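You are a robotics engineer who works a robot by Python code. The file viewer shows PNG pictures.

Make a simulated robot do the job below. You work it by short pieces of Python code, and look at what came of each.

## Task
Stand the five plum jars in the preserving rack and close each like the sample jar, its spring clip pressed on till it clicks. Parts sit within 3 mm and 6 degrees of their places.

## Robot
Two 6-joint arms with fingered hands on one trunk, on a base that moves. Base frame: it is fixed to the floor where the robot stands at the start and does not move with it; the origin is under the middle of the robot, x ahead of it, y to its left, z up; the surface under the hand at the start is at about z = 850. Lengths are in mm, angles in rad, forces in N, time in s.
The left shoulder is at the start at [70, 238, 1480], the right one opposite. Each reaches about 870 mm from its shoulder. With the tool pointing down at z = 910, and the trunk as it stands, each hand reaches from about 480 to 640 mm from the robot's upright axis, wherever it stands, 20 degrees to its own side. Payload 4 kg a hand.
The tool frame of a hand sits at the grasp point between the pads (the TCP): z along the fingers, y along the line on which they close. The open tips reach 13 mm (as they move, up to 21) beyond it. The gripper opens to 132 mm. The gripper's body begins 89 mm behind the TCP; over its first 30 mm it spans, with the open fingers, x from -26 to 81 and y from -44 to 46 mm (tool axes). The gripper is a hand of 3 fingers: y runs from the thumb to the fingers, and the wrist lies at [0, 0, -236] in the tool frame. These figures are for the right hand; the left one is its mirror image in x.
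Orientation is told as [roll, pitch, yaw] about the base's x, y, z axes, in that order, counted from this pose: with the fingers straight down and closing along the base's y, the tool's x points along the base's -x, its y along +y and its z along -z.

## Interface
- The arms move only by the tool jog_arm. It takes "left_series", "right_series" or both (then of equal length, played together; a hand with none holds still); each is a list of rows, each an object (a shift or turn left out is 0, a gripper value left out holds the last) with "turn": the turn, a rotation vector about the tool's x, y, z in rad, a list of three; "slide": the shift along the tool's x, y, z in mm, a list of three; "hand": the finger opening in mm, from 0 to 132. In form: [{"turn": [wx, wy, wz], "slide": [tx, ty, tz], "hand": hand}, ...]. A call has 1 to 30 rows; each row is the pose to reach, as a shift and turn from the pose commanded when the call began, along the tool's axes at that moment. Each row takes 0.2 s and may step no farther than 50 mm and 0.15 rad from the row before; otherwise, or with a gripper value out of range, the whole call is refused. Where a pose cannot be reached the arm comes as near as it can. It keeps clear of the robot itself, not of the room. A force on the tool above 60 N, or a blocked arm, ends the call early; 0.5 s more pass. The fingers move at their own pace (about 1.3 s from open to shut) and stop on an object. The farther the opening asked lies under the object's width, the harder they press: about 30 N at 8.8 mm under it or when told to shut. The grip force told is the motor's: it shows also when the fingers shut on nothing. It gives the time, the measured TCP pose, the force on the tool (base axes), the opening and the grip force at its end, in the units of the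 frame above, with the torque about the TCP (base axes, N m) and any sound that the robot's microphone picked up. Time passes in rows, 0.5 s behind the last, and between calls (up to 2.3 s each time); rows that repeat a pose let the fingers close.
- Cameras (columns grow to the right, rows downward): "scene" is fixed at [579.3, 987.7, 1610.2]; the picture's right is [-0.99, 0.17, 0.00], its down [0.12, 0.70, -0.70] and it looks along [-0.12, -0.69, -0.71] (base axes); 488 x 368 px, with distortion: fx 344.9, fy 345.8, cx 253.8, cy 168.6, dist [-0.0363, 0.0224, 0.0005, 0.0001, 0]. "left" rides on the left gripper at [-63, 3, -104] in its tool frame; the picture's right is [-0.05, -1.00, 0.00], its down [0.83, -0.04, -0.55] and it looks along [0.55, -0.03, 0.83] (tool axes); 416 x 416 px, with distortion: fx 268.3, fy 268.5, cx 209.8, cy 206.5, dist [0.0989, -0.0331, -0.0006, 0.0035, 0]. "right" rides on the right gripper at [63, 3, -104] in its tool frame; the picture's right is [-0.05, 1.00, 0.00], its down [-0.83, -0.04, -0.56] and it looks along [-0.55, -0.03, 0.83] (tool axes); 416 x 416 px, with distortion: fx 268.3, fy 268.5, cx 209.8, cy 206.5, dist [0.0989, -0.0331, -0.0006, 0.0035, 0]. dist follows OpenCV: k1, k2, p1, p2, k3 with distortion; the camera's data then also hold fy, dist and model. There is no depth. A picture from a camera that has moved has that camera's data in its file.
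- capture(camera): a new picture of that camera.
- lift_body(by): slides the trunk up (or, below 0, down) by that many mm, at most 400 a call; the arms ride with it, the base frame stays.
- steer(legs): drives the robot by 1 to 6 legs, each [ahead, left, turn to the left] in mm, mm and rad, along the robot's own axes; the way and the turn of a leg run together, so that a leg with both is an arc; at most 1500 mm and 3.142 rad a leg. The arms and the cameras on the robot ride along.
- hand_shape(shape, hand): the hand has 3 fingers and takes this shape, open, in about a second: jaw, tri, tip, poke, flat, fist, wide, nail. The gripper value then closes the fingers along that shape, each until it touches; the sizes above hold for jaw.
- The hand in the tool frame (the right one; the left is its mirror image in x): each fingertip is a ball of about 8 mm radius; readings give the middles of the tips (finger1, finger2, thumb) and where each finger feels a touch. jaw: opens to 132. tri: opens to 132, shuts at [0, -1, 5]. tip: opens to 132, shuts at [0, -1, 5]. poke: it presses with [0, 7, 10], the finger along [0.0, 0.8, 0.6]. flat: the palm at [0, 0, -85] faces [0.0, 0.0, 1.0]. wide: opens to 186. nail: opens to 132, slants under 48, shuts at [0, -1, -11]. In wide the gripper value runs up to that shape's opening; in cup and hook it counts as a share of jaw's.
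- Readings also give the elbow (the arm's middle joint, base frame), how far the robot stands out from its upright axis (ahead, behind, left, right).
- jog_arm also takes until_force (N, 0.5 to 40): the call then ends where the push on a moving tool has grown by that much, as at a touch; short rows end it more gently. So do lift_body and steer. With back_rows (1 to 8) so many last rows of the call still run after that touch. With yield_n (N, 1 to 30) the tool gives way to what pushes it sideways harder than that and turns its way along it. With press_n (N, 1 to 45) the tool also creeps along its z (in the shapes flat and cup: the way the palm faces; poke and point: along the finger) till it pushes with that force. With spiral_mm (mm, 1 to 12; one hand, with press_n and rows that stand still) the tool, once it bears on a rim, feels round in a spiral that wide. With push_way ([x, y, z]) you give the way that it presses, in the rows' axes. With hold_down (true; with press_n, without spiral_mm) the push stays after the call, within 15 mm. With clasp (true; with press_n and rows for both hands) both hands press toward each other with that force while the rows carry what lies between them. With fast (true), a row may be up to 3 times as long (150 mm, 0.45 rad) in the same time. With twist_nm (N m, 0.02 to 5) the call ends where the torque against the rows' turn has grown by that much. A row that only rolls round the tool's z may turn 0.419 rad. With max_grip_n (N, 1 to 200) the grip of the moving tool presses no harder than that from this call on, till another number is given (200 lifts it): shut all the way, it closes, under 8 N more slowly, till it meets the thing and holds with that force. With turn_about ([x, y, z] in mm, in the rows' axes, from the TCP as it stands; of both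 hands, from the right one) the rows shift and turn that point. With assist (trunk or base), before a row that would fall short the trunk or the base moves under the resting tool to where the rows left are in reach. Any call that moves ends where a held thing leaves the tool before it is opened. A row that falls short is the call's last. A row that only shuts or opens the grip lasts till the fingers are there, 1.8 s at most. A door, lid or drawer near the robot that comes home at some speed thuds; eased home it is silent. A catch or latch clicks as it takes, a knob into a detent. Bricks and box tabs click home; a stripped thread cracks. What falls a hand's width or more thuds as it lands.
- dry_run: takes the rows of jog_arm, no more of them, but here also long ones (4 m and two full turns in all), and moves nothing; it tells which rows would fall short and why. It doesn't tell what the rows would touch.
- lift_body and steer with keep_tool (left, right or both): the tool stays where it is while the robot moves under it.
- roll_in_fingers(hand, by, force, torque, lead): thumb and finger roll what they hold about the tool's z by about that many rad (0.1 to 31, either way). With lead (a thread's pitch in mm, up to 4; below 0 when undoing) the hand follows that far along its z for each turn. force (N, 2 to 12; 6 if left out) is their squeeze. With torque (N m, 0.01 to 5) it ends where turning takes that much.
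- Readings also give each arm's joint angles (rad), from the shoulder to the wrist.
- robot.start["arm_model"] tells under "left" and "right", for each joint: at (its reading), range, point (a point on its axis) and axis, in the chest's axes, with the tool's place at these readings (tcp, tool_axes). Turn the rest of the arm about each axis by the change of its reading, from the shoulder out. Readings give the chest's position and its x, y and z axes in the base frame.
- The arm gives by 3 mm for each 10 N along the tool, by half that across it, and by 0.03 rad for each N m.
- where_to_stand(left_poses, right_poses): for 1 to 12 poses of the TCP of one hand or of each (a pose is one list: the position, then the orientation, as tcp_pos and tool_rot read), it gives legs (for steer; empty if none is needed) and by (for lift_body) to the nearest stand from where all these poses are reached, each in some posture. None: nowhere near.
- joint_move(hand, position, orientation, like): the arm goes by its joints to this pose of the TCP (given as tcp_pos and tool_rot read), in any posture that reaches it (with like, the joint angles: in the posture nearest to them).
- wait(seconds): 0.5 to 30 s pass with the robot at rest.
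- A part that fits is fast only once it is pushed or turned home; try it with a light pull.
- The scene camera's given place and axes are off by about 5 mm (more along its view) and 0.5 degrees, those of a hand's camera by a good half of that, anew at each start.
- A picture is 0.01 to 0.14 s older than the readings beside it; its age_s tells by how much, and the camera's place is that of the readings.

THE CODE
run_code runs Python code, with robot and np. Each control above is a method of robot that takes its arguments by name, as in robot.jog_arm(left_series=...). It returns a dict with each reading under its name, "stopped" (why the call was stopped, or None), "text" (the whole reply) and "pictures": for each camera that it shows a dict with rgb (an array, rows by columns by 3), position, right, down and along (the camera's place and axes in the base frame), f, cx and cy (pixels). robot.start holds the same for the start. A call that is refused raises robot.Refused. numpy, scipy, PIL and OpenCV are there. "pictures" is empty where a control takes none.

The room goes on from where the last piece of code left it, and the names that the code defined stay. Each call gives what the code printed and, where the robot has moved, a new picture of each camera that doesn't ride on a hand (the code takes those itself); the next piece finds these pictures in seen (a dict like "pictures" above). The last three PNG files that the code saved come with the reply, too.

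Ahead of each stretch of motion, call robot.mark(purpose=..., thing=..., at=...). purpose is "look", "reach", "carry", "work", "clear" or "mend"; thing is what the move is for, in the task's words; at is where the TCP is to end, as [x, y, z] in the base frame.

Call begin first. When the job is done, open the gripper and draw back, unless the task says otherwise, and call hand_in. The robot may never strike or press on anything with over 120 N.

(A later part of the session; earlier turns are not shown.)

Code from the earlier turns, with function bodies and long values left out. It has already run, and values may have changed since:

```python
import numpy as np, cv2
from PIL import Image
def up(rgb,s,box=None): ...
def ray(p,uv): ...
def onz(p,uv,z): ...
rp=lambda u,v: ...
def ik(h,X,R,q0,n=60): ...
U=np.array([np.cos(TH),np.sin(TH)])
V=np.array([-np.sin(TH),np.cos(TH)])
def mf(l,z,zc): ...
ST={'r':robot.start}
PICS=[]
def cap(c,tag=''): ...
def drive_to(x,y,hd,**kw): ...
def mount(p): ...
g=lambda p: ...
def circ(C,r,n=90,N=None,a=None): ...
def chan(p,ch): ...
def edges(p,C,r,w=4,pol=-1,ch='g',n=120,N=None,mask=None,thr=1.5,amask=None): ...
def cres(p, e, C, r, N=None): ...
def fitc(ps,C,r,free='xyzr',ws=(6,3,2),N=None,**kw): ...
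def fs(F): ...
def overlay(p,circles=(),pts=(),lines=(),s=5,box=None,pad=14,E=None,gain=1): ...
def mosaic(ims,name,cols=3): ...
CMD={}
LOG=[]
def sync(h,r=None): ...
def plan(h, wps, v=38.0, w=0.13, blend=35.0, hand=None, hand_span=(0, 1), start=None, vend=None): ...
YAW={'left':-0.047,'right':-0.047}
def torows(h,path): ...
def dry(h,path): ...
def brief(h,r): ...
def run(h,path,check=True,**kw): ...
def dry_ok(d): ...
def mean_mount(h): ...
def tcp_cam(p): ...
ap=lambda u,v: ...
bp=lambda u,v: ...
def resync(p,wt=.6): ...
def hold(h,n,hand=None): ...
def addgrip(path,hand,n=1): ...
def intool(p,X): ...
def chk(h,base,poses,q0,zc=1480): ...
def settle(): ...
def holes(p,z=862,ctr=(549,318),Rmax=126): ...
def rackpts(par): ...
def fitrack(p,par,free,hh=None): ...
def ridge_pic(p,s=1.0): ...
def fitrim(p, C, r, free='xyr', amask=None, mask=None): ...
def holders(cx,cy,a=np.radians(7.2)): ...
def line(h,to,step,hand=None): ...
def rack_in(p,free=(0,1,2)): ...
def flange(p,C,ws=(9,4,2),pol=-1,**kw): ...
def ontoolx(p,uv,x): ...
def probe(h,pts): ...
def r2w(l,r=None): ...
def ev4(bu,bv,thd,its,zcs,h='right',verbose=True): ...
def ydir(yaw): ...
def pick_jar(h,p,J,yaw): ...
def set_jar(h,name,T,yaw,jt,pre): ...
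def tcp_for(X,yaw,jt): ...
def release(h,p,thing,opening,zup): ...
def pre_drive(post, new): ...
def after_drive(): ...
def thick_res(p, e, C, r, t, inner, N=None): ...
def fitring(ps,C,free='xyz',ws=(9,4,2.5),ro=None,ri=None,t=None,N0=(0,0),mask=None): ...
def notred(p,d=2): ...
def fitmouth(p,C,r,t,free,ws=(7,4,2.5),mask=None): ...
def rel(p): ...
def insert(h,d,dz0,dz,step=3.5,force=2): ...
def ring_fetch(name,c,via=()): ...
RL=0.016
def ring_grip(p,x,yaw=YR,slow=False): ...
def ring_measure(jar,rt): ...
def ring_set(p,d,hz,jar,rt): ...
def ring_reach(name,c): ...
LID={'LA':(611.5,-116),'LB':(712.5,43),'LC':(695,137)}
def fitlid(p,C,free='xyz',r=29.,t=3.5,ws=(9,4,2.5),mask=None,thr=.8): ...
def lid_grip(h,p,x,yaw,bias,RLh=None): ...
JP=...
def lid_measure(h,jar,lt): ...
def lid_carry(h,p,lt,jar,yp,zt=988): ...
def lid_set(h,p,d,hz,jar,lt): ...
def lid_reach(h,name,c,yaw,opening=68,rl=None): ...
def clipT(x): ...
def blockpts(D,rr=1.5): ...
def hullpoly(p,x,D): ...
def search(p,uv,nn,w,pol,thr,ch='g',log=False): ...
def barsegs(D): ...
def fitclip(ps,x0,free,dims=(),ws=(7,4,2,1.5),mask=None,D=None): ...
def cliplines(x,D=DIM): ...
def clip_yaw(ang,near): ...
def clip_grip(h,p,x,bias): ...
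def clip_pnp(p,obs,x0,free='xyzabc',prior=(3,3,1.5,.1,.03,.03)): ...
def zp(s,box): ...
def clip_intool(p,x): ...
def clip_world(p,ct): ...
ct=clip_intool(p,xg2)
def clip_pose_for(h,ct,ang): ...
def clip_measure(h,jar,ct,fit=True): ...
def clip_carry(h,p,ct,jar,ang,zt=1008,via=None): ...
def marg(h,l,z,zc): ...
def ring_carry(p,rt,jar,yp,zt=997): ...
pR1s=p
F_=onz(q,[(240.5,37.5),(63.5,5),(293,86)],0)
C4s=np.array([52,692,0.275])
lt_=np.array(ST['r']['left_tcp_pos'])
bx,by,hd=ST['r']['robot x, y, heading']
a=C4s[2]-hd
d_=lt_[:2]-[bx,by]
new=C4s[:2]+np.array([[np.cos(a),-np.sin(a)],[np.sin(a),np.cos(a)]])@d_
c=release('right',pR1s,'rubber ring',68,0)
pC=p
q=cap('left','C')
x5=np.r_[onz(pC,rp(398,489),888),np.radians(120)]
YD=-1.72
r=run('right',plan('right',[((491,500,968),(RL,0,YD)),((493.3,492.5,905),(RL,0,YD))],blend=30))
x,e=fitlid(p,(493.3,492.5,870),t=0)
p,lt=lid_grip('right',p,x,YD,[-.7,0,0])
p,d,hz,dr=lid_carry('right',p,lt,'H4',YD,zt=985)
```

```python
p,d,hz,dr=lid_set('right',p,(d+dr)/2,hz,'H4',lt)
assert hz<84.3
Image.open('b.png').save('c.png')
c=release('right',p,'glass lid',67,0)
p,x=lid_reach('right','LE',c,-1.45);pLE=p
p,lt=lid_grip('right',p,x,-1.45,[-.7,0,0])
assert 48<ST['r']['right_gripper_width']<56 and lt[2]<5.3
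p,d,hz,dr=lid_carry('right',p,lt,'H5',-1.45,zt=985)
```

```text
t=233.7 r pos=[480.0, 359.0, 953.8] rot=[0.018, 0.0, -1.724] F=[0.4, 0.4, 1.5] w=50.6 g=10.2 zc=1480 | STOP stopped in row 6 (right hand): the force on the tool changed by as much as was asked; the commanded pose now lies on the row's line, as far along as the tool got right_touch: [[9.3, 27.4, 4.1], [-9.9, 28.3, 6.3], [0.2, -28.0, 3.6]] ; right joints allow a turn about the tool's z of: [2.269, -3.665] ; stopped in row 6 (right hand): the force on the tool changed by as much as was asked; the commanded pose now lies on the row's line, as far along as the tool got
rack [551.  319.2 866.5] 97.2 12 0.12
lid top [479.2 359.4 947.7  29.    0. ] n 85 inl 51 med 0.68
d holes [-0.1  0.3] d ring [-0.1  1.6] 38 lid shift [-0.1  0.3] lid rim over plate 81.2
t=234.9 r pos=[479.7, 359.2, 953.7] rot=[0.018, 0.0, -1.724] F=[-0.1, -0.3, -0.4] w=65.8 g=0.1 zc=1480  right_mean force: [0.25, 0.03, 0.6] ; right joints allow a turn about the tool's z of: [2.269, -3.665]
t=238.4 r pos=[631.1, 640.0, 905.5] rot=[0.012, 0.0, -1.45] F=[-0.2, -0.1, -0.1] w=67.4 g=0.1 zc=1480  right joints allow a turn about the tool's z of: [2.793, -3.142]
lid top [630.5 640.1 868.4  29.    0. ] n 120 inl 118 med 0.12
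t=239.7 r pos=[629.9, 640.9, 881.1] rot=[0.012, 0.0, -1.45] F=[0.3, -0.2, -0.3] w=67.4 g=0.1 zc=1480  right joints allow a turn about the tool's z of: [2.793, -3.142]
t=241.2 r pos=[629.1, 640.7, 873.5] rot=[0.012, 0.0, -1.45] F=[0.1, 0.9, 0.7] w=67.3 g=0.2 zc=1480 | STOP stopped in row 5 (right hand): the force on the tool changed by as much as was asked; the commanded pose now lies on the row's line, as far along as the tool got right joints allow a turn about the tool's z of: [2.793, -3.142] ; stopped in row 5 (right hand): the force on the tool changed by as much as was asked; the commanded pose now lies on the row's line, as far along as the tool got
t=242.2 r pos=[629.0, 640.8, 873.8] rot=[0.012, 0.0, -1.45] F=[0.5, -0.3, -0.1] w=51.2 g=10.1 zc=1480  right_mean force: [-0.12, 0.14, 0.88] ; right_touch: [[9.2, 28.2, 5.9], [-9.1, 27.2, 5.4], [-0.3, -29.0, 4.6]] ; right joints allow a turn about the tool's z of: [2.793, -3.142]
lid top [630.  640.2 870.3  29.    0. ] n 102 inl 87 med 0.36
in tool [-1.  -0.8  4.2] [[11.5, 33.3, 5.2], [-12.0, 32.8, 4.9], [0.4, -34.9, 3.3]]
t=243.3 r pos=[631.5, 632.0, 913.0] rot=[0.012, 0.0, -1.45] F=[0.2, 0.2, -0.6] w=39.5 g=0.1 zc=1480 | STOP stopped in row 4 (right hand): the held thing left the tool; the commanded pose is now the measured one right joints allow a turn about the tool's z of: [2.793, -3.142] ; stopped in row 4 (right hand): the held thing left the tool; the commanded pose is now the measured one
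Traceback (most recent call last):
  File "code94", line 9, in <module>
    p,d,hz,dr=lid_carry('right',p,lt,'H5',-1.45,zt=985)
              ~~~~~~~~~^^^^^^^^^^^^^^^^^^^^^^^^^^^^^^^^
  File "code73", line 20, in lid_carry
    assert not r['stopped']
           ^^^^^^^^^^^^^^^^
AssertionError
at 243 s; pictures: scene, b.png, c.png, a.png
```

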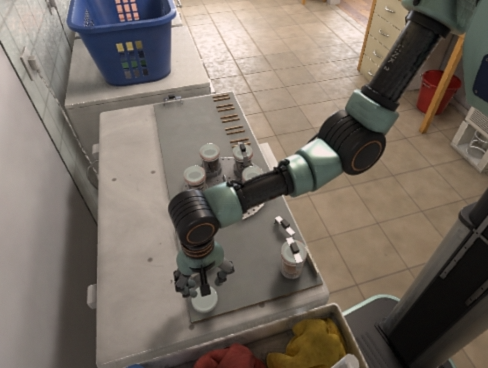

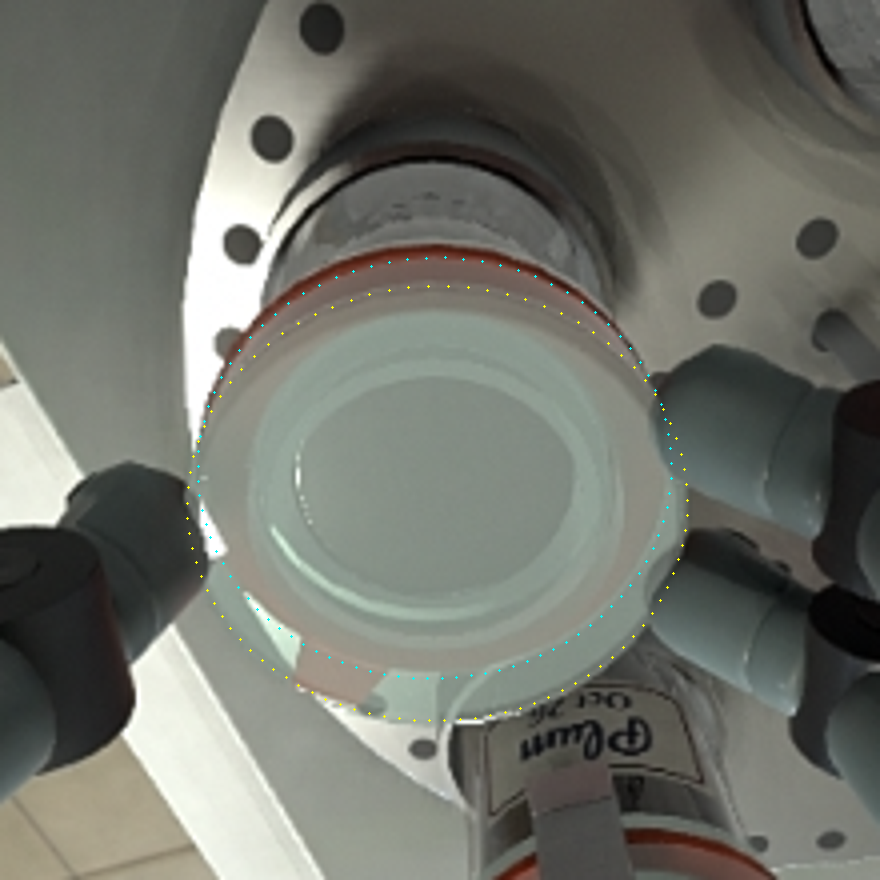

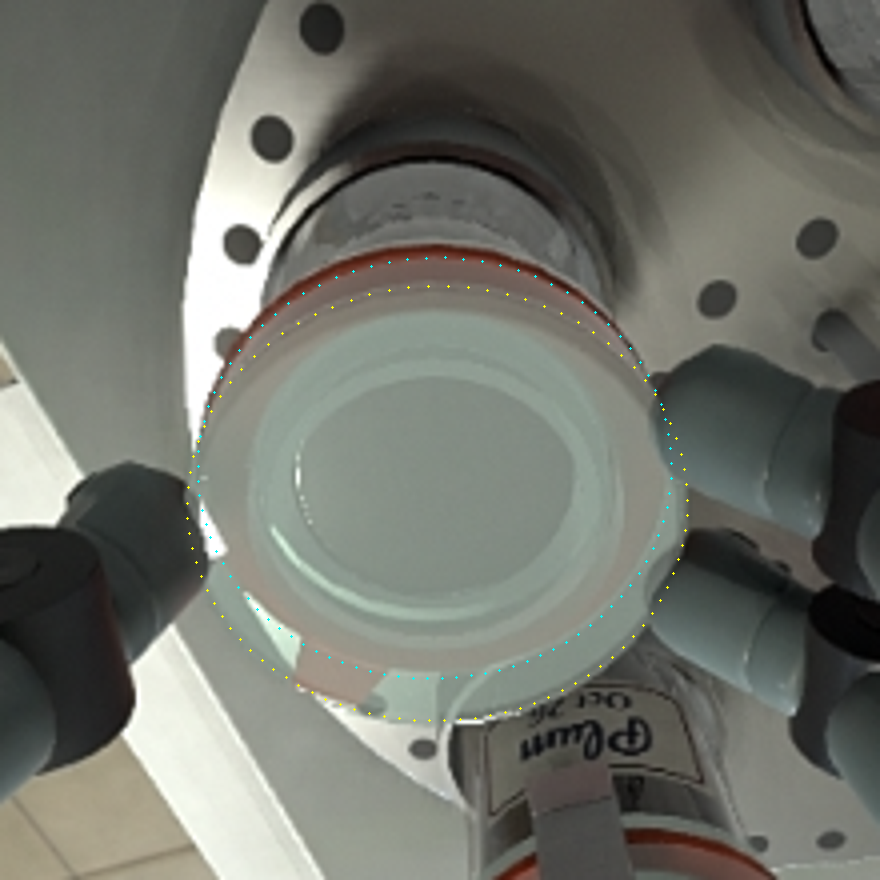

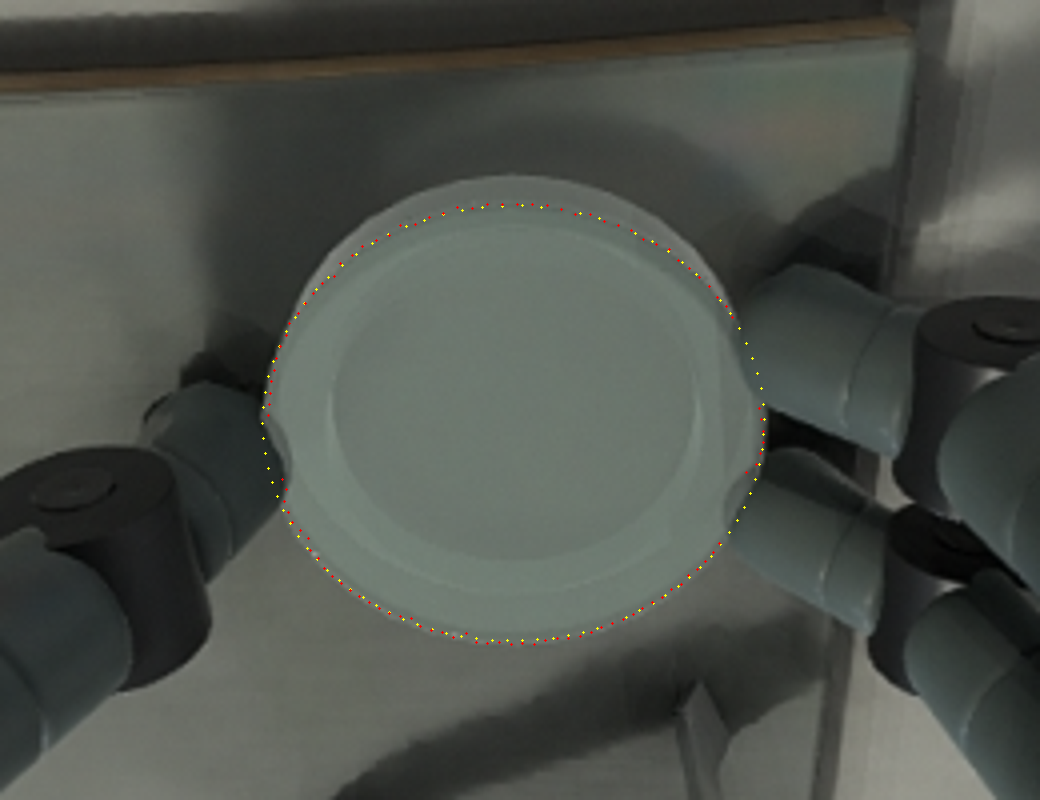

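```python
p=cap('right','LE dropped');up(p['rgb'],2.5).save('r.png');print(ST['r']['text'][ST['r']['text'].index('right_tcp'):])
for rr in LOG:
    if 'right_touch' in rr and 48<rr['right_gripper_width']<53 and rr['right_grip_force']>9 and rr['right_tcp_pos'][2]<880: print(rr['t'],rr['right_tcp_pos'],rr['right_tool_rot'],rr['right_touch'],rr['right_fingertips'])
```

```text
right_tcp_pos: [631.5, 632.0, 913.0]
right_tool_rot: [0.012, 0.0, -1.45]
right_ft_force: [0.2, 0.2, -0.6]
right_wrist_torque: [-0.02, 0.06, -0.02]
right_gripper_width: 39.5
right_grip_force: 0.1
right_shape: jaw
right_fingertips: [[11.7, 28.2, 5.4], [-11.4, 27.5, 5.5], [-0.3, -28.9, 4.0]]
right_joint angles: [0.382, -0.045, 0.0, 1.148, -0.044, -1.518, 0.176]
right_elbow: [323.7, 537.0, 1193.1]
right joints allow a turn about the tool's z of: [2.793, -3.142]
trunk travel left (down, up): [-926.0, 14.0]
robot x, y, heading: [54.4, 689.6, 0.273]
stands out: [604.0, 264.0, 518.0, 293.0]
chest position: [57.9, 694.7, 1479.6]
chest axes: [[0.962, 0.2731, -0.0032], [-0.2731, 0.962, -0.0012], [0.0027, 0.0021, 1.0]]
stopped in row 4 (right hand): the held thing left the tool; the commanded pose is now the measured one
144.6 [693.4, 134.6, 874.5] [0.011, -0.002, -1.349] [[9.1, 27.9, 7.2], [-8.8, 28.0, 5.1], [-0.7, -28.6, 4.8]] [[12.2, 33.0, 4.8], [-12.5, 33.1, 4.8], [-0.3, -33.7, 3.6]]
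157.2 [710.4, 41.8, 874.3] [0.014, -0.005, -1.348] [[8.7, 26.0, 5.1], [-8.8, 27.6, 5.1], [-0.2, -28.9, 4.5]] [[11.6, 32.4, 4.6], [-12.4, 32.7, 5.6], [0.2, -34.8, 4.4]]
170.5 [609.1, -119.5, 875.2] [0.02, 0.002, -1.357] [[9.0, 28.7, 5.0], [-9.9, 26.2, 5.1], [1.6, -26.9, 5.9]] [[12.1, 32.6, 5.0], [-12.2, 32.7, 5.1], [-0.4, -33.8, 4.1]]
229.8 [491.9, 493.0, 874.9] [0.018, 0.0, -1.715] [[8.8, 27.6, 4.7], [-9.7, 27.7, 5.5], [0.0, -27.9, 4.2]] [[12.9, 32.7, 4.7], [-11.5, 33.9, 5.9], [-0.4, -33.6, 4.0]]
242.2 [629.0, 640.8, 873.8] [0.012, 0.0, -1.45] [[9.2, 28.2, 5.9], [-9.1, 27.2, 5.4], [-0.3, -29.0, 4.6]] [[11.5, 33.3, 5.2], [-12.0, 32.8, 4.9], [0.4, -34.9, 3.3]]
at 243 s; pictures: r.png
```

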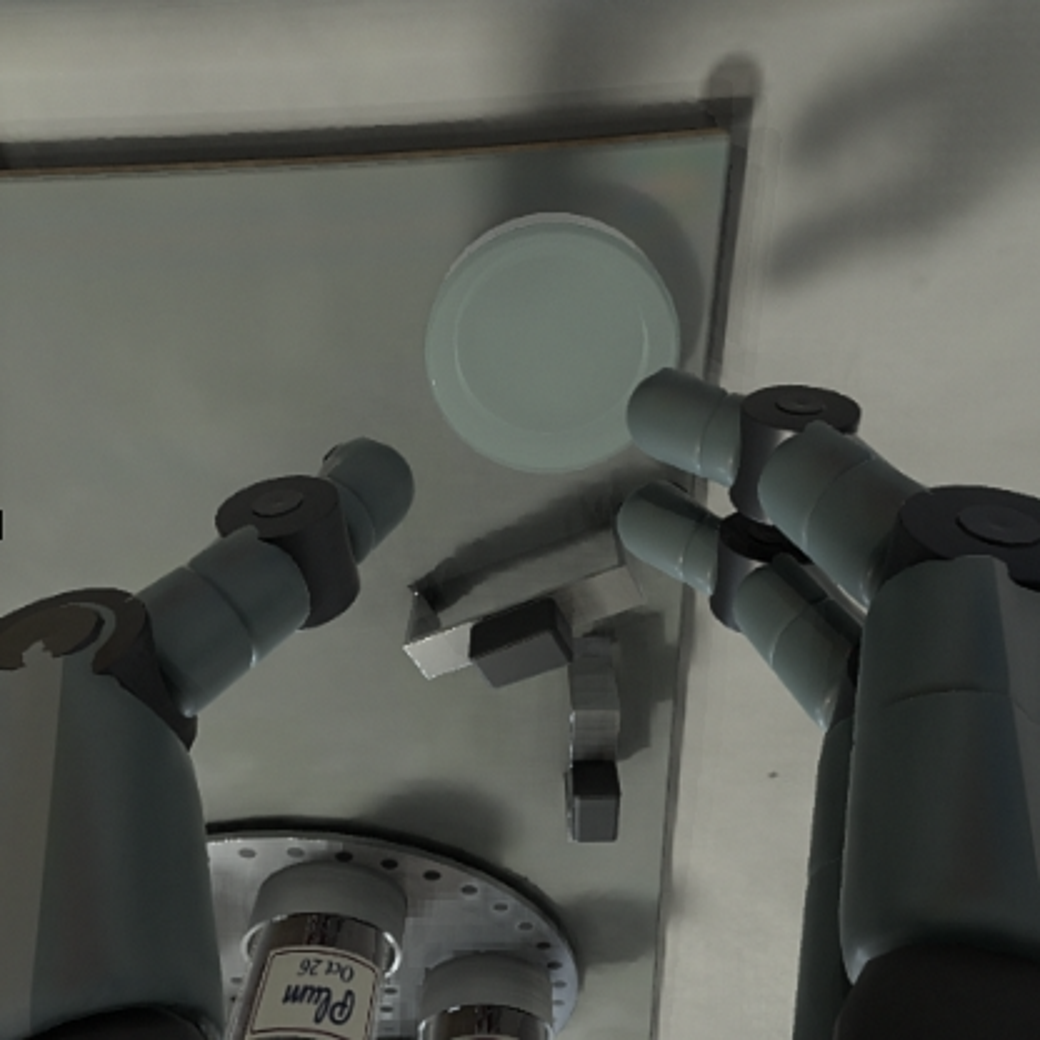

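```python
x,e=fitlid(p,onz(p,rp(552,345),870),t=0)
robot.mark(purpose='mend',thing='glass lid',at=[float(x[0]),float(x[1]),874])
h='right';rel(p);T=tcp_for(x[:3],-1.45,np.array([-.7,0,0]));o=(RL+.004,0,-1.45)
r=run(h,plan(h,[((T[0],T[1],900),o),((T[0],T[1],x[2]+10),o)],blend=4,v=8,hand=68))
r=run(h,line(h,(T[0],T[1],x[2]-1),2.5),until_force=3)
r=run(h,hold(h,1,35),max_grip_n=16,check=False);print(r['right_fingertips'])
c=CMD[h][0].copy();e_=hold(h,1)[0][1]
r=run(h,[(c+[0,0,z],e_,None) for z in(3,8,15)],check=False);print(r['right_fingertips'])
p=cap(h,'lid regrip');Tc,Rc_=tcp_cam(p);xx,e=fitlid(p,Tc+Rc_@[-1,-.8,4],t=0,ws=(5,3,2));lt=intool(p,xx[:3]);print(lt)
Image.fromarray(overlay(p,[(xx[:3],29)],E=e,s=4,box=(80,80,340,280))).save('a.png')
```

```text
lid top [635.6 640.6 869.   29.    0. ] n 107 inl 105 med 0.24
t=244.9 r pos=[635.7, 641.0, 877.9] rot=[0.02, 0.006, -1.45] F=[0.4, 0.2, -0.3] w=67.2 g=0.0 zc=1479  right joints allow a turn about the tool's z of: [2.793, -3.142]
t=246.4 r pos=[635.5, 640.4, 874.7] rot=[0.02, 0.006, -1.45] F=[-0.5, 0.4, 0.2] w=67.7 g=0.0 zc=1479 | STOP stopped in row 5 (right hand): the force on the tool changed by as much as was asked; the commanded pose now lies on the row's line, as far along as the tool got right joints allow a turn about the tool's z of: [2.793, -3.142] ; stopped in row 5 (right hand): the force on the tool changed by as much as was asked; the commanded pose now lies on the row's line, as far along as the tool got
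t=247.5 r pos=[635.0, 639.8, 873.3] rot=[0.02, 0.006, -1.45] F=[-0.9, -0.4, 0.6] w=50.2 g=16.4 zc=1479  right_mean force: [-0.18, -0.11, 0.78] ; right_touch: [[9.6, 28.0, 5.9], [-10.2, 26.7, 4.6], [0.1, -28.0, 4.0]] ; right joints allow a turn about the tool's z of: [2.793, -3.142]
[[12.3, 33.3, 5.1], [-12.6, 32.7, 5.1], [0.7, -34.0, 4.5]]
t=248.5 r pos=[635.4, 640.0, 889.0] rot=[0.02, 0.006, -1.45] F=[-1.0, 0.0, -0.2] w=50.3 g=16.3 zc=1479  right_touch: [[9.7, 28.3, 5.8], [-10.1, 27.3, 4.8], [-0.1, -28.3, 3.4]] ; right joints allow a turn about the tool's z of: [2.793, -3.142]
[[12.3, 33.3, 5.1], [-12.6, 32.7, 5.1], [0.7, -34.0, 4.5]]
lid top [634.6 640.4 886.5  29.    0. ] n 97 inl 80 med 0.39
[-0.35385412 -0.67410423  4.02098721]
at 249 s; pictures: scene, a.png
```

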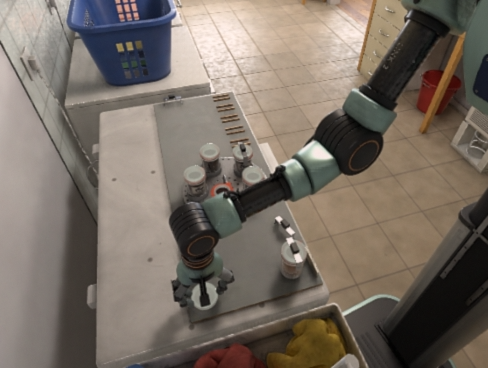

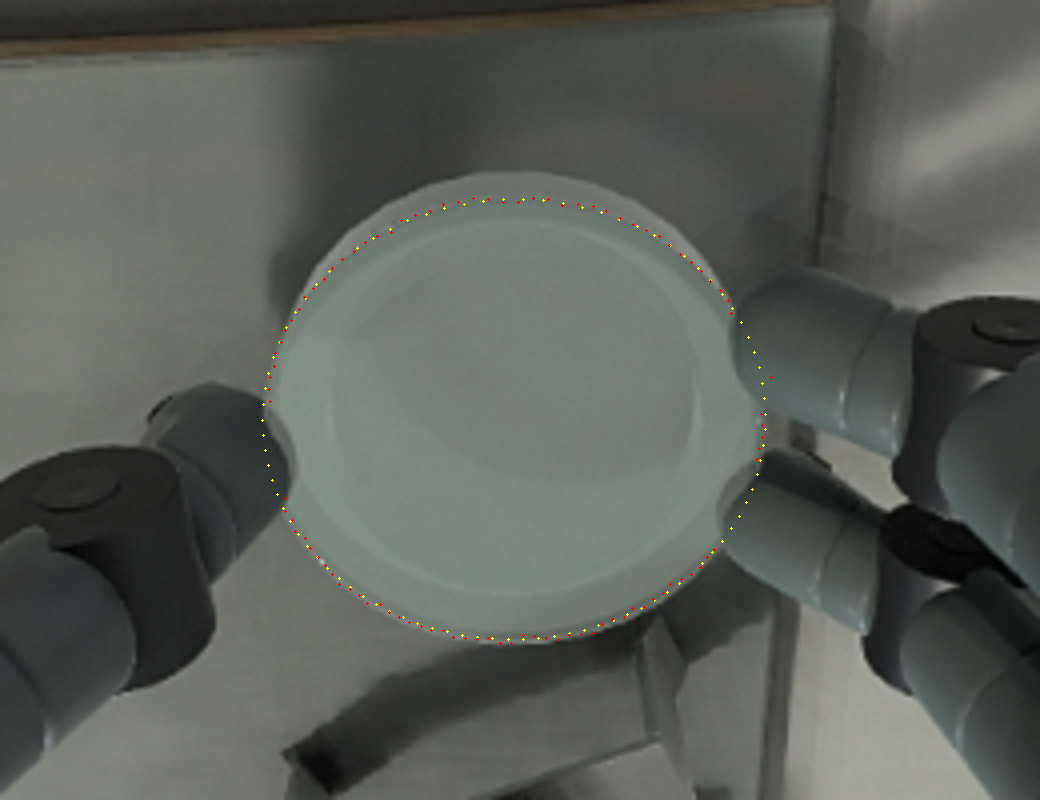

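```python
c=rel(p);T=tcp_for(JP['H5'],-1.45,lt);o=(RL+.002,0,-1.45)
robot.mark(purpose='carry',thing='glass lid',at=[float(T[0]),float(T[1]),954])
r=run('right',plan('right',[((c[0]-3,c[1],940),None),((590,510,985),o),((T[0],T[1],985),o),((T[0],T[1],969),o)],blend=[20,40,12],v=32))
assert not r['stopped']
p,d,hz,dr=lid_measure('right','H5',lt)
assert dr is not None and np.linalg.norm(d-dr)<2
p,d,hz,dr=lid_set('right',p,(d+dr)/2,hz,'H5',lt)
```

```text
t=252.0 r pos=[564.8, 401.5, 967.5] rot=[0.021, -0.004, -1.45] F=[-0.5, -0.4, -0.9] w=50.2 g=16.2 zc=1480  right_touch: [[10.5, 27.9, 6.4], [-9.7, 28.3, 5.4], [-0.7, -27.6, 4.2]] ; right joints allow a turn about the tool's z of: [2.793, -3.142]
rack [552.2 318.6 866.2] 97.2 16 0.1
lid top [567.  399.8 961.9  29.    0. ] n 84 inl 63 med 0.39
d holes [-0.1 -1.4] d ring [ 0.  -1.3] 37 lid shift [ 0.1 -0.8] lid rim over plate 95.7
t=254.0 r pos=[566.6, 400.2, 954.2] rot=[0.023, -0.002, -1.45] F=[-0.3, -0.4, 0.6] w=50.2 g=15.9 zc=1480 | STOP stopped in row 6 (right hand): the force on the tool changed by as much as was asked; the commanded pose now lies on the row's line, as far along as the tool got right_touch: [[10.1, 27.9, 5.7], [-9.8, 27.3, 4.9], [-0.2, -28.0, 3.7]] ; right joints allow a turn about the tool's z of: [2.793, -3.142] ; stopped in row 6 (right hand): the force on the tool changed by as much as was asked; the commanded pose now lies on the row's line, as far along as the tool got
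rack [551.6 317.8 869.4] 97.2 18 0.17
lid top [566.7 398.7 951.5  29.    0. ] n 92 inl 70 med 0.58
d holes [-0.2  0.1] d ring [-0.4  1. ] 32 lid shift [0.2 0.4] lid rim over plate 82.1
at 254 s; pictures: scene, b.png
```

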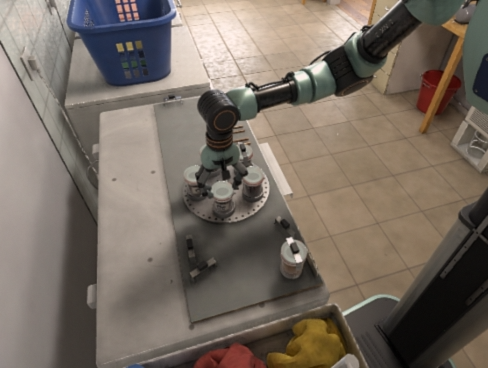

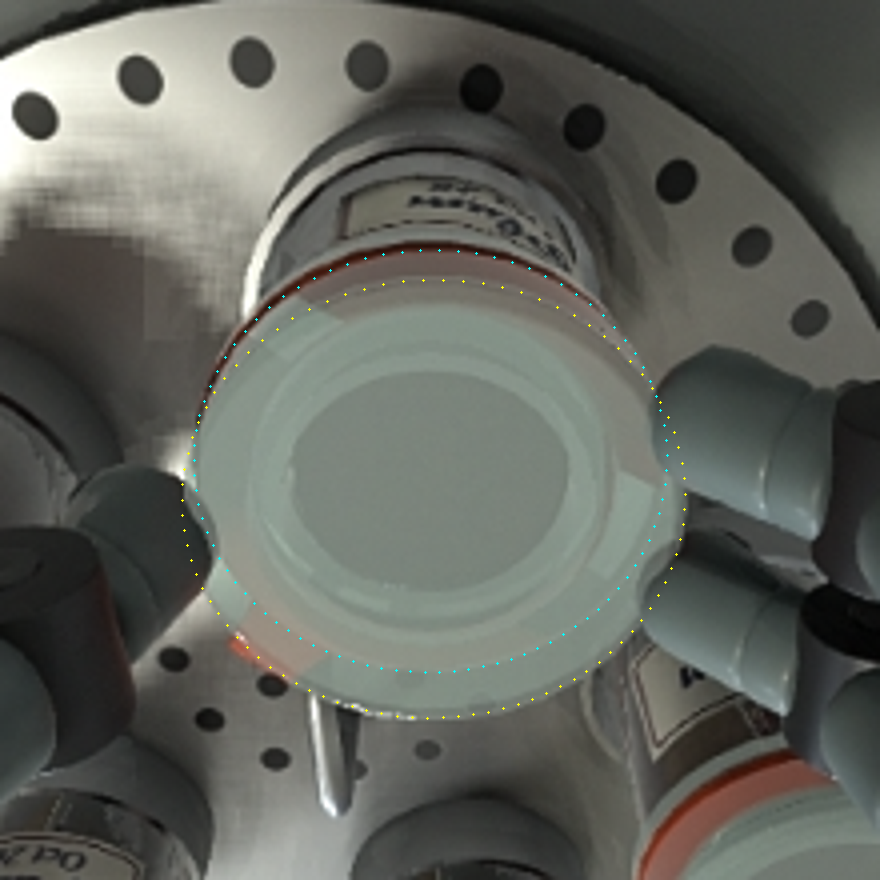

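```python
assert hz<84.3
pD=[q for q in PICS if q['tag']=='LE dropped'][0]
xC4,_=fitclip([pD],np.r_[onz(pD,rp(521,640),894)[:2],887.5,np.radians(33)],'xya');xC3,_=fitclip([pD],np.r_[660,512.5,887.5,np.radians(94.7)],'xya')
def clip_hover(h,x,pre,name):
    yaw=clip_yaw(x[3],-1.6)
    robot.mark(purpose='reach',thing='spring clip',at=[float(x[0]),float(x[1]),900])
    mid=x[:2]+(CMD[h][0][:2]-x[:2])*.22
    r=run(h,plan(h,pre+[((mid[0],mid[1],985),(0,0,.8*yaw+.2*YAW[h])),((x[0],x[1],928),(0,0,yaw))],blend=[18]*len(pre)+[30],hand=30,hand_span=(.3,1)))
    p=cap(h,name+' hover');xx,_=fitclip([p],np.r_[x[:2],887.5,yaw+np.pi],'xya');xx,_=fitclip([p],xx,'xya',ws=(3,2,1.5))
    Image.fromarray(overlay(p,lines=cliplines(xx),s=4,box=(125,60,295,270))).save('c.png')
    assert np.linalg.norm(xx[:2]-x[:2])<6
    return p,xx
def clip_inhand(p,zbar=None):
    Tc,Rc_=tcp_cam(p);x0=clip_world(p,ct0)
    x,_=fitclip([p],x0,'xya',ws=(7,4,2,1.5));x,_=fitclip([p],x,'xyza',ws=(2.5,2,1.5));ct=clip_intool(p,x);print('in tool',ct[0].round(1))
    Image.fromarray(overlay(p,lines=cliplines(x),s=5,box=(125,85,295,270))).save('a.png');return ct
ct0=ct
c=release('right',p,'glass lid',67,0)
p,xx=clip_hover('right',xC3,[((c[0],c[1],992),None)],'C3')
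p=clip_grip('right',p,xx,[-.9,-2.4,0]);ct=clip_inhand(p)
```

```text
clip [632.8 576.1 887.5] deg [29.  0.  0.] {} n 131 inl 108 med 0.30
clip [658.8 512.7 887.5] deg [95.5  0.   0. ] {} n 119 inl 101 med 0.28
t=255.2 r pos=[566.5, 399.9, 953.9] rot=[0.021, -0.001, -1.45] F=[2.1, 0.5, 0.0] w=66.5 g=0.1 zc=1480  right_mean force: [0.07, -0.08, 0.33] ; right joints allow a turn about the tool's z of: [2.793, -3.142]
t=257.0 r pos=[659.3, 513.5, 926.3] rot=[-0.006, -0.003, -1.469] F=[0.8, -0.3, 0.5] w=29.0 g=0.2 zc=1480  right joints allow a turn about the tool's z of: [2.793, -2.967]
clip [657.8 511.4 887.5] deg [94.5  0.   0. ] {} n 135 inl 113 med 0.26
clip [657.8 511.4 887.5] deg [94.5  0.   0. ] {} n 135 inl 114 med 0.27
t=259.4 r pos=[660.1, 512.5, 899.8] rot=[-0.007, -0.005, -1.495] F=[-1.1, -0.5, -0.4] w=11.6 g=28.1 zc=1480  right_mean force: [0.03, 0.14, 0.21] ; right_touch: [[11.3, 8.0, 3.5], [-12.5, 7.5, 3.8], [-0.1, -6.4, 4.0]] ; right joints allow a turn about the tool's z of: [2.793, -2.967]
[[11.5, 13.8, 3.7], [-11.9, 14.0, 5.1], [0.0, -11.9, 2.7]]
clip [659.  510.8 887.9] deg [94.6  1.6  0.4] {} n 118 inl 101 med 0.30
clip [659.  510.9 888.2] deg [94.7  1.6  0.4] {} n 117 inl 101 med 0.29
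in tool [-0.7 -0.6 11.9]
at 259 s; pictures: scene, c.png, a.png
```

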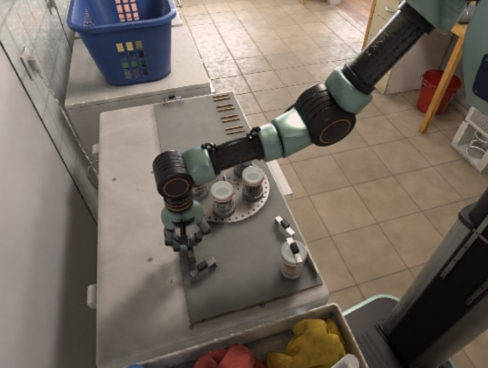

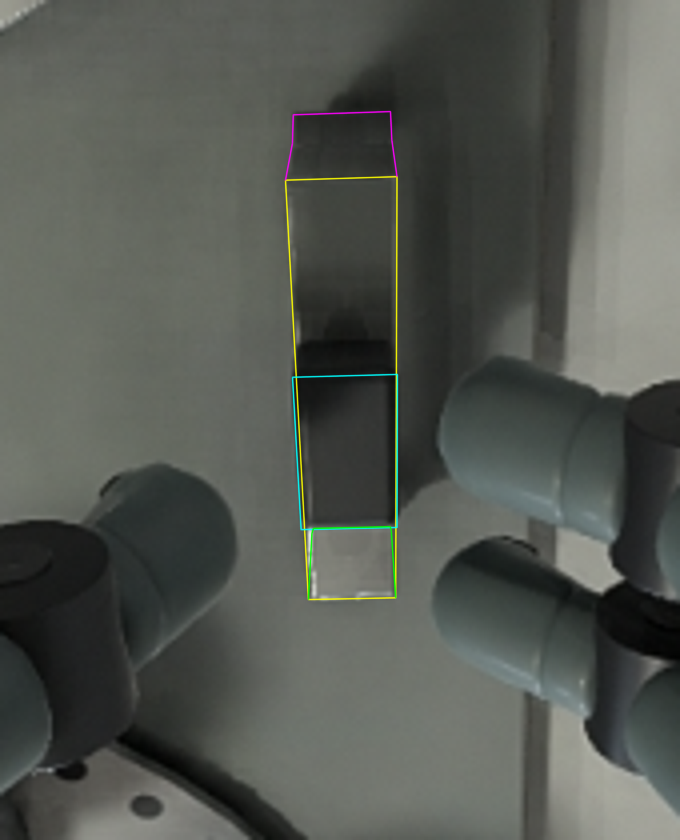

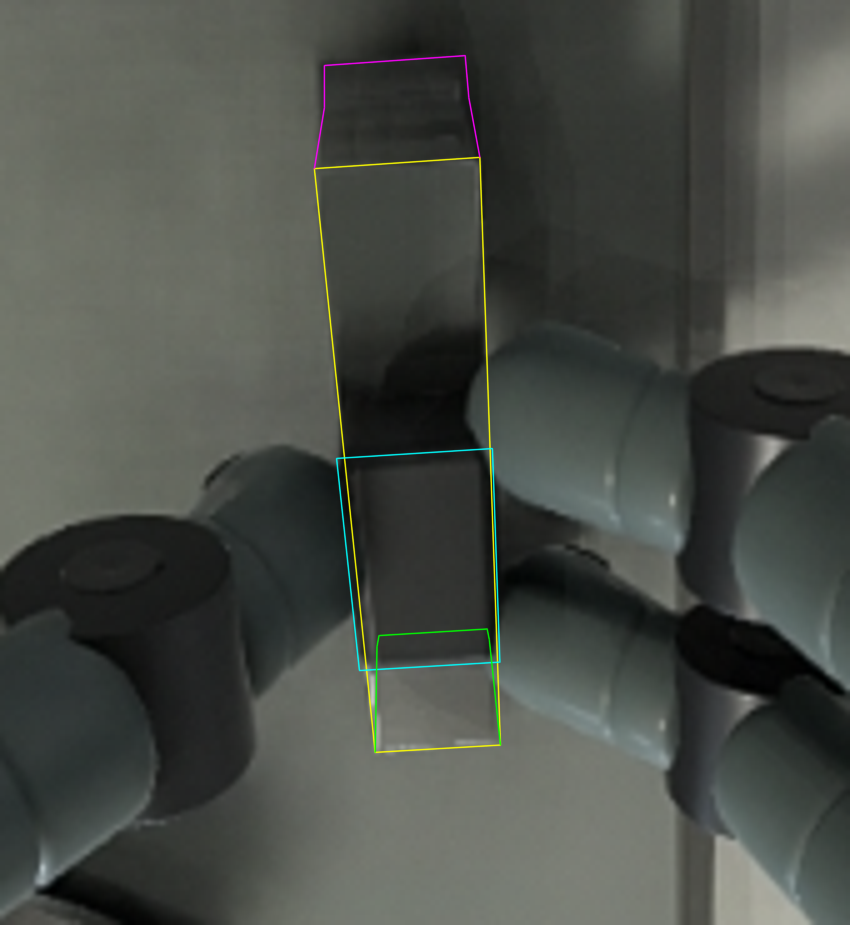

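```python
def level(p,ct,k=.4):
    x=clip_world(p,ct);x[4:]*=k;return clip_intool(p,x)
def clip_press(p,d,dl,hz,jar,ct):
    dd=d if np.linalg.norm(d-dl)>2 else .65*d+.35*dl
    assert np.linalg.norm(dd)<5 and 112<hz<123
    c=rel(p);robot.mark(purpose='work',thing='spring clip',at=[float(c[0]+dd[0]),float(c[1]+dd[1]),966])
    r=insert('right',dd,max(1,hz-115),hz-87+6,step=5,force=20)
    out=clip_measure('right',jar,ct);return r,out
ct=level(p,ct)
p,d,dl,hz=clip_carry('right',p,ct,'H1',np.radians(96.5))
Image.open('b.png').save('c.png')
r,(p,d,dl,hz)=clip_press(p,d,dl,hz,'H1',ct)
```

```text
t=261.8 r pos=[635.2, 331.2, 998.3] rot=[-0.003, -0.007, -1.469] F=[0.5, 0.6, 0.0] w=11.6 g=27.5 zc=1480  right_touch: [[10.6, 7.4, 3.8], [-11.9, 8.5, 3.8], [0.0, -4.8, 2.7]] ; right joints allow a turn about the tool's z of: [2.967, -2.967]
rack [551.4 318.7 866.8] 97.2 18 0.15
clip [635.5 329.8 985.7] deg [97.   0.4  0.1] {} n 112 inl 88 med 0.42
lid top [633.5 330.3 949.1  29.    0. ] n 61 inl 47 med 0.34
d holes [-1.7 -0.6] d lid [-1.4  0.3] clip shift [ 0.6 -0.2] bar over plate 118.9 deg [96.3  0.4  0.1]
t=263.8 r pos=[632.4, 331.4, 964.1] rot=[0.005, -0.011, -1.465] F=[-2.1, -0.9, 7.7] w=11.5 g=28.2 zc=1479  right_touch: [[11.5, 7.8, 3.3], [-12.3, 7.6, 4.2], [0.0, -6.2, 3.2]] ; right joints allow a turn about the tool's z of: [2.967, -2.967] ; heard: snap
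rack [551.2 317.9 866.9] 97.2 16 0.16
clip [633.1 328.3 953.1] deg [96.4  0.   0.4] {} n 121 inl 93 med 0.28
lid top [633.3 329.3 949.2  29.    0. ] n 61 inl 37 med 0.62
d holes [ 0.1 -0.3] d lid [0.5 0.4] clip shift [ 0.3 -0.6] bar over plate 86.2 deg [96.4  0.   0.4]
at 264 s; pictures: scene, c.png, b.png
```

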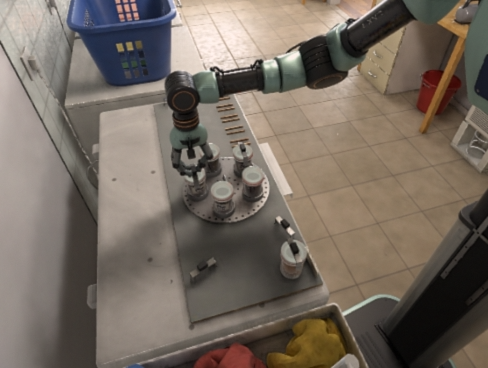

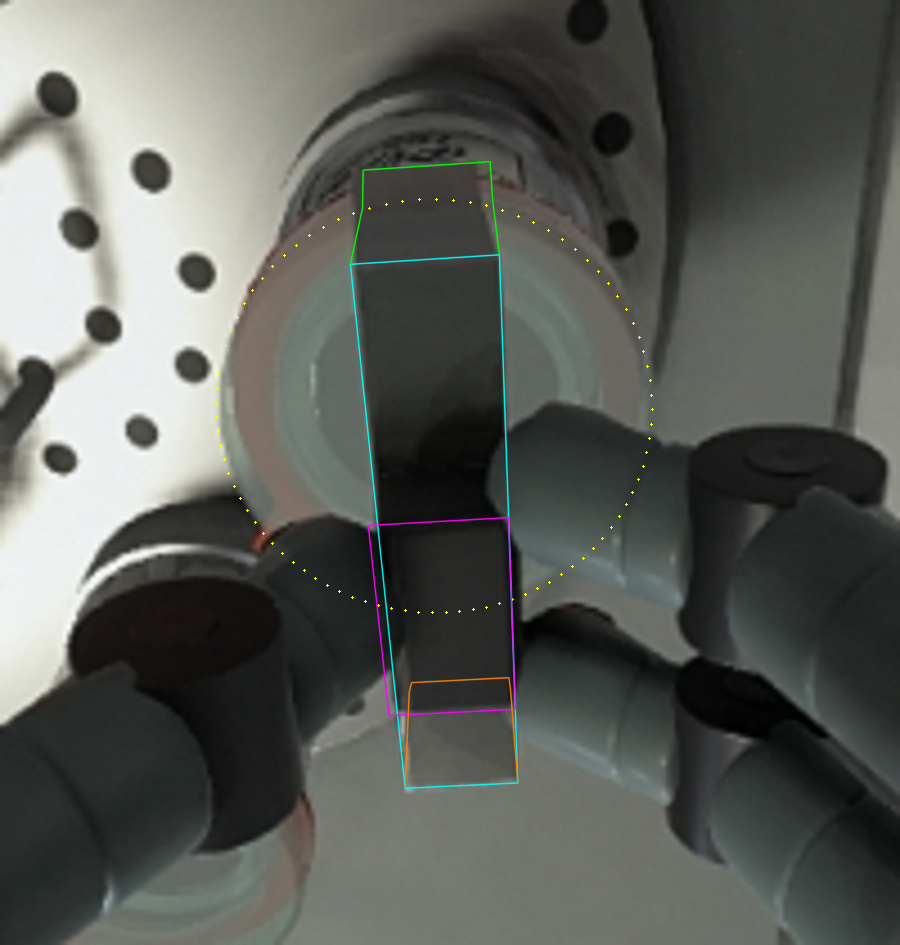

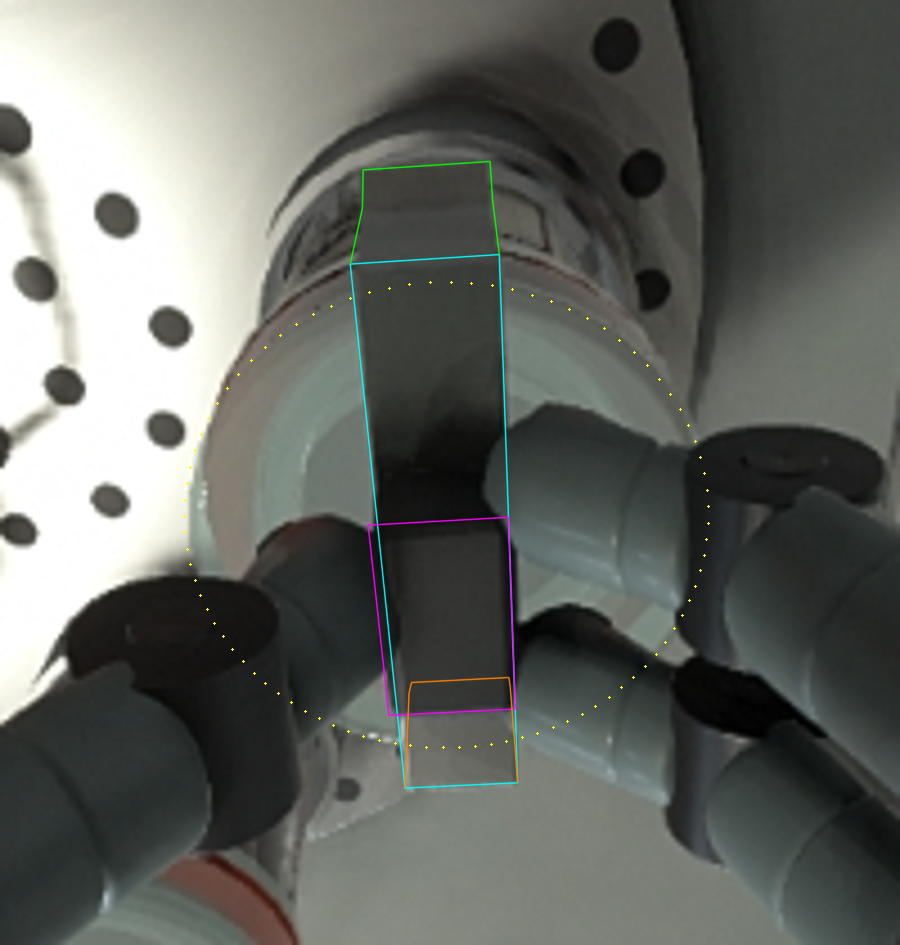

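```python
def clip_release(r):
    assert 'snap' in r['text']
    c=CMD['right'][0].copy();e=hold('right',1)[0][1];a=c+[0,0,max(0,r['right_ft_force'][2])*.38+1.0]
    robot.mark(purpose='clear',thing='spring clip',at=[float(a[0]),float(a[1]),float(a[2])])
    rr=run('right',[(a,e,None),(a,e,23)],check=False);sync('right');return CMD['right'][0].copy()
c=clip_release(r)
p,xx=clip_hover('right',xC4,[((c[0],c[1],1002),None)],'C4')
p=clip_grip('right',p,xx,[-.9,-1.6,0]);ct=level(p,clip_inhand(p))
assert 8<ST['r']['right_gripper_width']<14 and len(ST['r']['right_touch'])==3
p,d,dl,hz=clip_carry('right',p,ct,'H5',np.radians(96.5))
```

```text
t=265.3 r pos=[632.7, 331.3, 963.8] rot=[-0.003, -0.007, -1.466] F=[0.8, 0.0, 0.2] w=22.4 g=0.0 zc=1479  right_touch: [[15.9, 15.9, 14.5], -, [5.5, -20.8, 14.0]] ; right joints allow a turn about the tool's z of: [2.967, -2.967]
t=268.2 r pos=[631.5, 576.3, 929.1] rot=[0.0, 0.008, -2.636] F=[-0.1, -0.5, -0.7] w=28.6 g=0.0 zc=1480  right joints allow a turn about the tool's z of: [1.571, -4.189]
clip [632.4 576.2 887.5] deg [29.  0.  0.] {} n 131 inl 88 med 0.30
clip [632.4 576.2 887.5] deg [29.  0.  0.] {} n 131 inl 88 med 0.30
t=270.6 r pos=[635.8, 575.3, 901.1] rot=[0.001, 0.007, -2.636] F=[0.3, 0.6, -0.1] w=9.2 g=28.0 zc=1480  right_mean force: [-0.09, -0.08, 0.16] ; right_touch: [[10.0, 7.0, 4.0], [-11.5, 7.0, 5.1], [-0.5, -7.5, 3.7]] ; right joints allow a turn about the tool's z of: [1.571, -4.189]
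[[12.2, 11.5, 4.3], [-11.1, 12.3, 5.2], [-0.4, -13.2, 3.1]]
clip [632.5 575.3 887.4] deg [28.5  1.2 -0.3] {} n 110 inl 68 med 0.49
clip [631.7 575.  885.8] deg [28.4  1.2 -0.3] {} n 110 inl 93 med 0.36
in tool [-3.  -1.9 13.8]
t=273.5 r pos=[566.4, 402.1, 998.9] rot=[0.011, 0.007, -1.445] F=[0.4, 0.9, 0.2] w=9.9 g=27.9 zc=1480  right_touch: [[10.6, 7.3, 5.0], [-11.1, 6.6, 4.2], [-0.6, -6.9, 4.3]] ; right joints allow a turn about the tool's z of: [2.618, -3.142]
rack [552.2 319.3 867. ] 97.2 14 0.11
clip [567.2 399.  984.4] deg [95.6 -0.1 -0.2] {} n 115 inl 86 med 0.29
lid top [567.2 400.1 949.3  29.    0. ] n 71 inl 46 med 0.54
d holes [-0.4  0.6] d lid [-0.   0.9] clip shift [-0.  -0.3] bar over plate 117.4 deg [96.5 -0.1 -0.2]
at 274 s; pictures: scene, c.png, a.png, b.png
```

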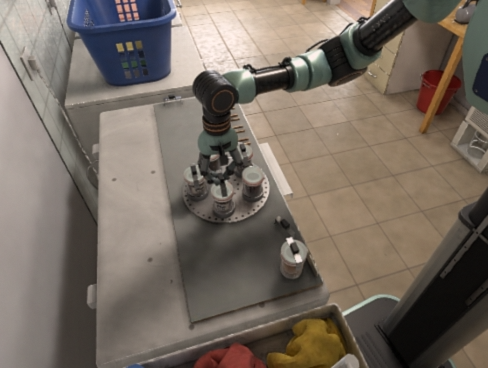

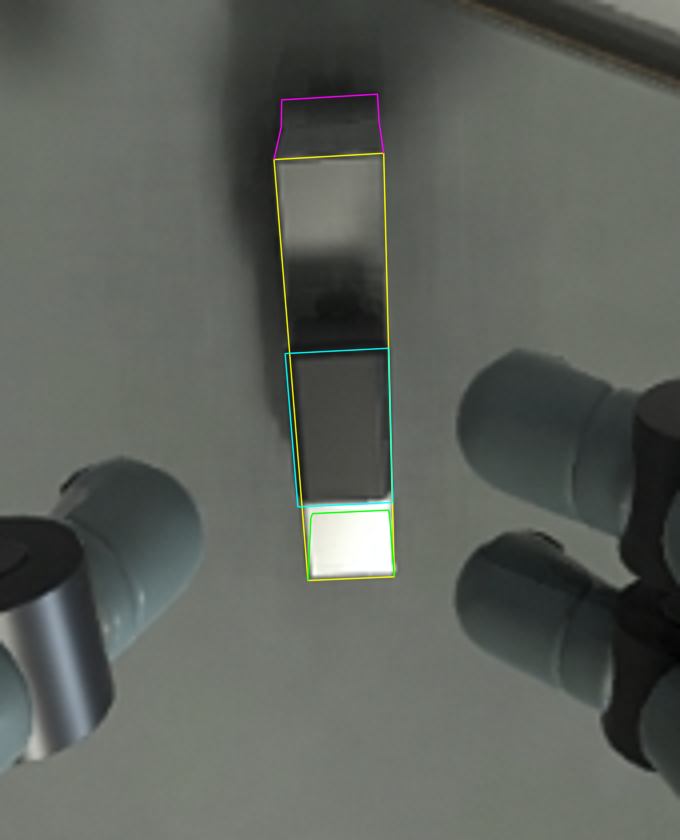

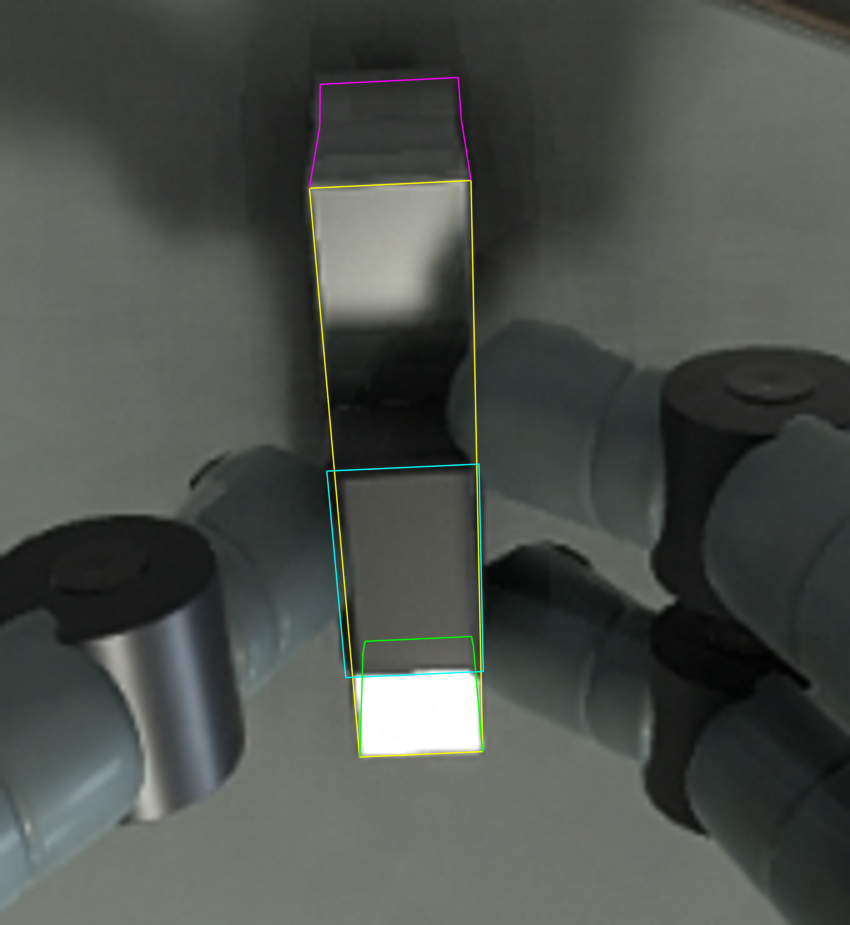

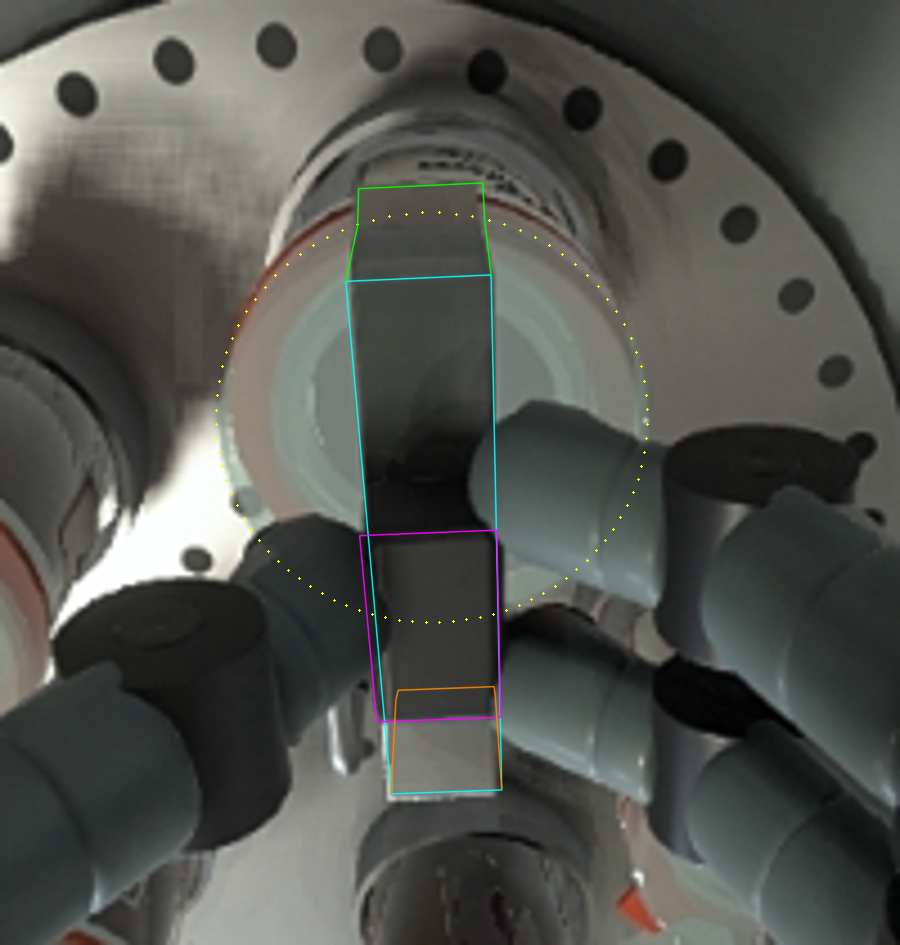

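```python
up(p['rgb'],9,(170,85,245,250)).point(lambda v:min(255,int(v*1.7))).save('a.png')
x=clip_world(p,ct);xf,_=fitclip([p],x,'xyza',ws=(3,2,1.5));print(intool(p,xf[:3]))
z45=zp(4.5,(110,60))
xg=clip_pnp(p,[((32,7,0),z45(347,280)),((32,-7,0),z45(491,274)),((-32,7,0),z45(388,799)),((-32,-7,0),z45(498,795)),((34.5,7,-26.5),z45(360,180)),((34.5,-7,-26.5),z45(481,175))],x);print(intool(p,xg[:3]))
```

```text
clip [567.3 400.3 986.6] deg [95.7 -0.1 -0.2] {} n 108 inl 76 med 0.48
[-1.95246385 -1.78307005 11.58382878]
pnp [567.1 400.1 986.6] [96.1  0.  -0.9] res 0.66
[-2.08886837 -1.98723505 11.51247844]
at 274 s; pictures: a.png
```

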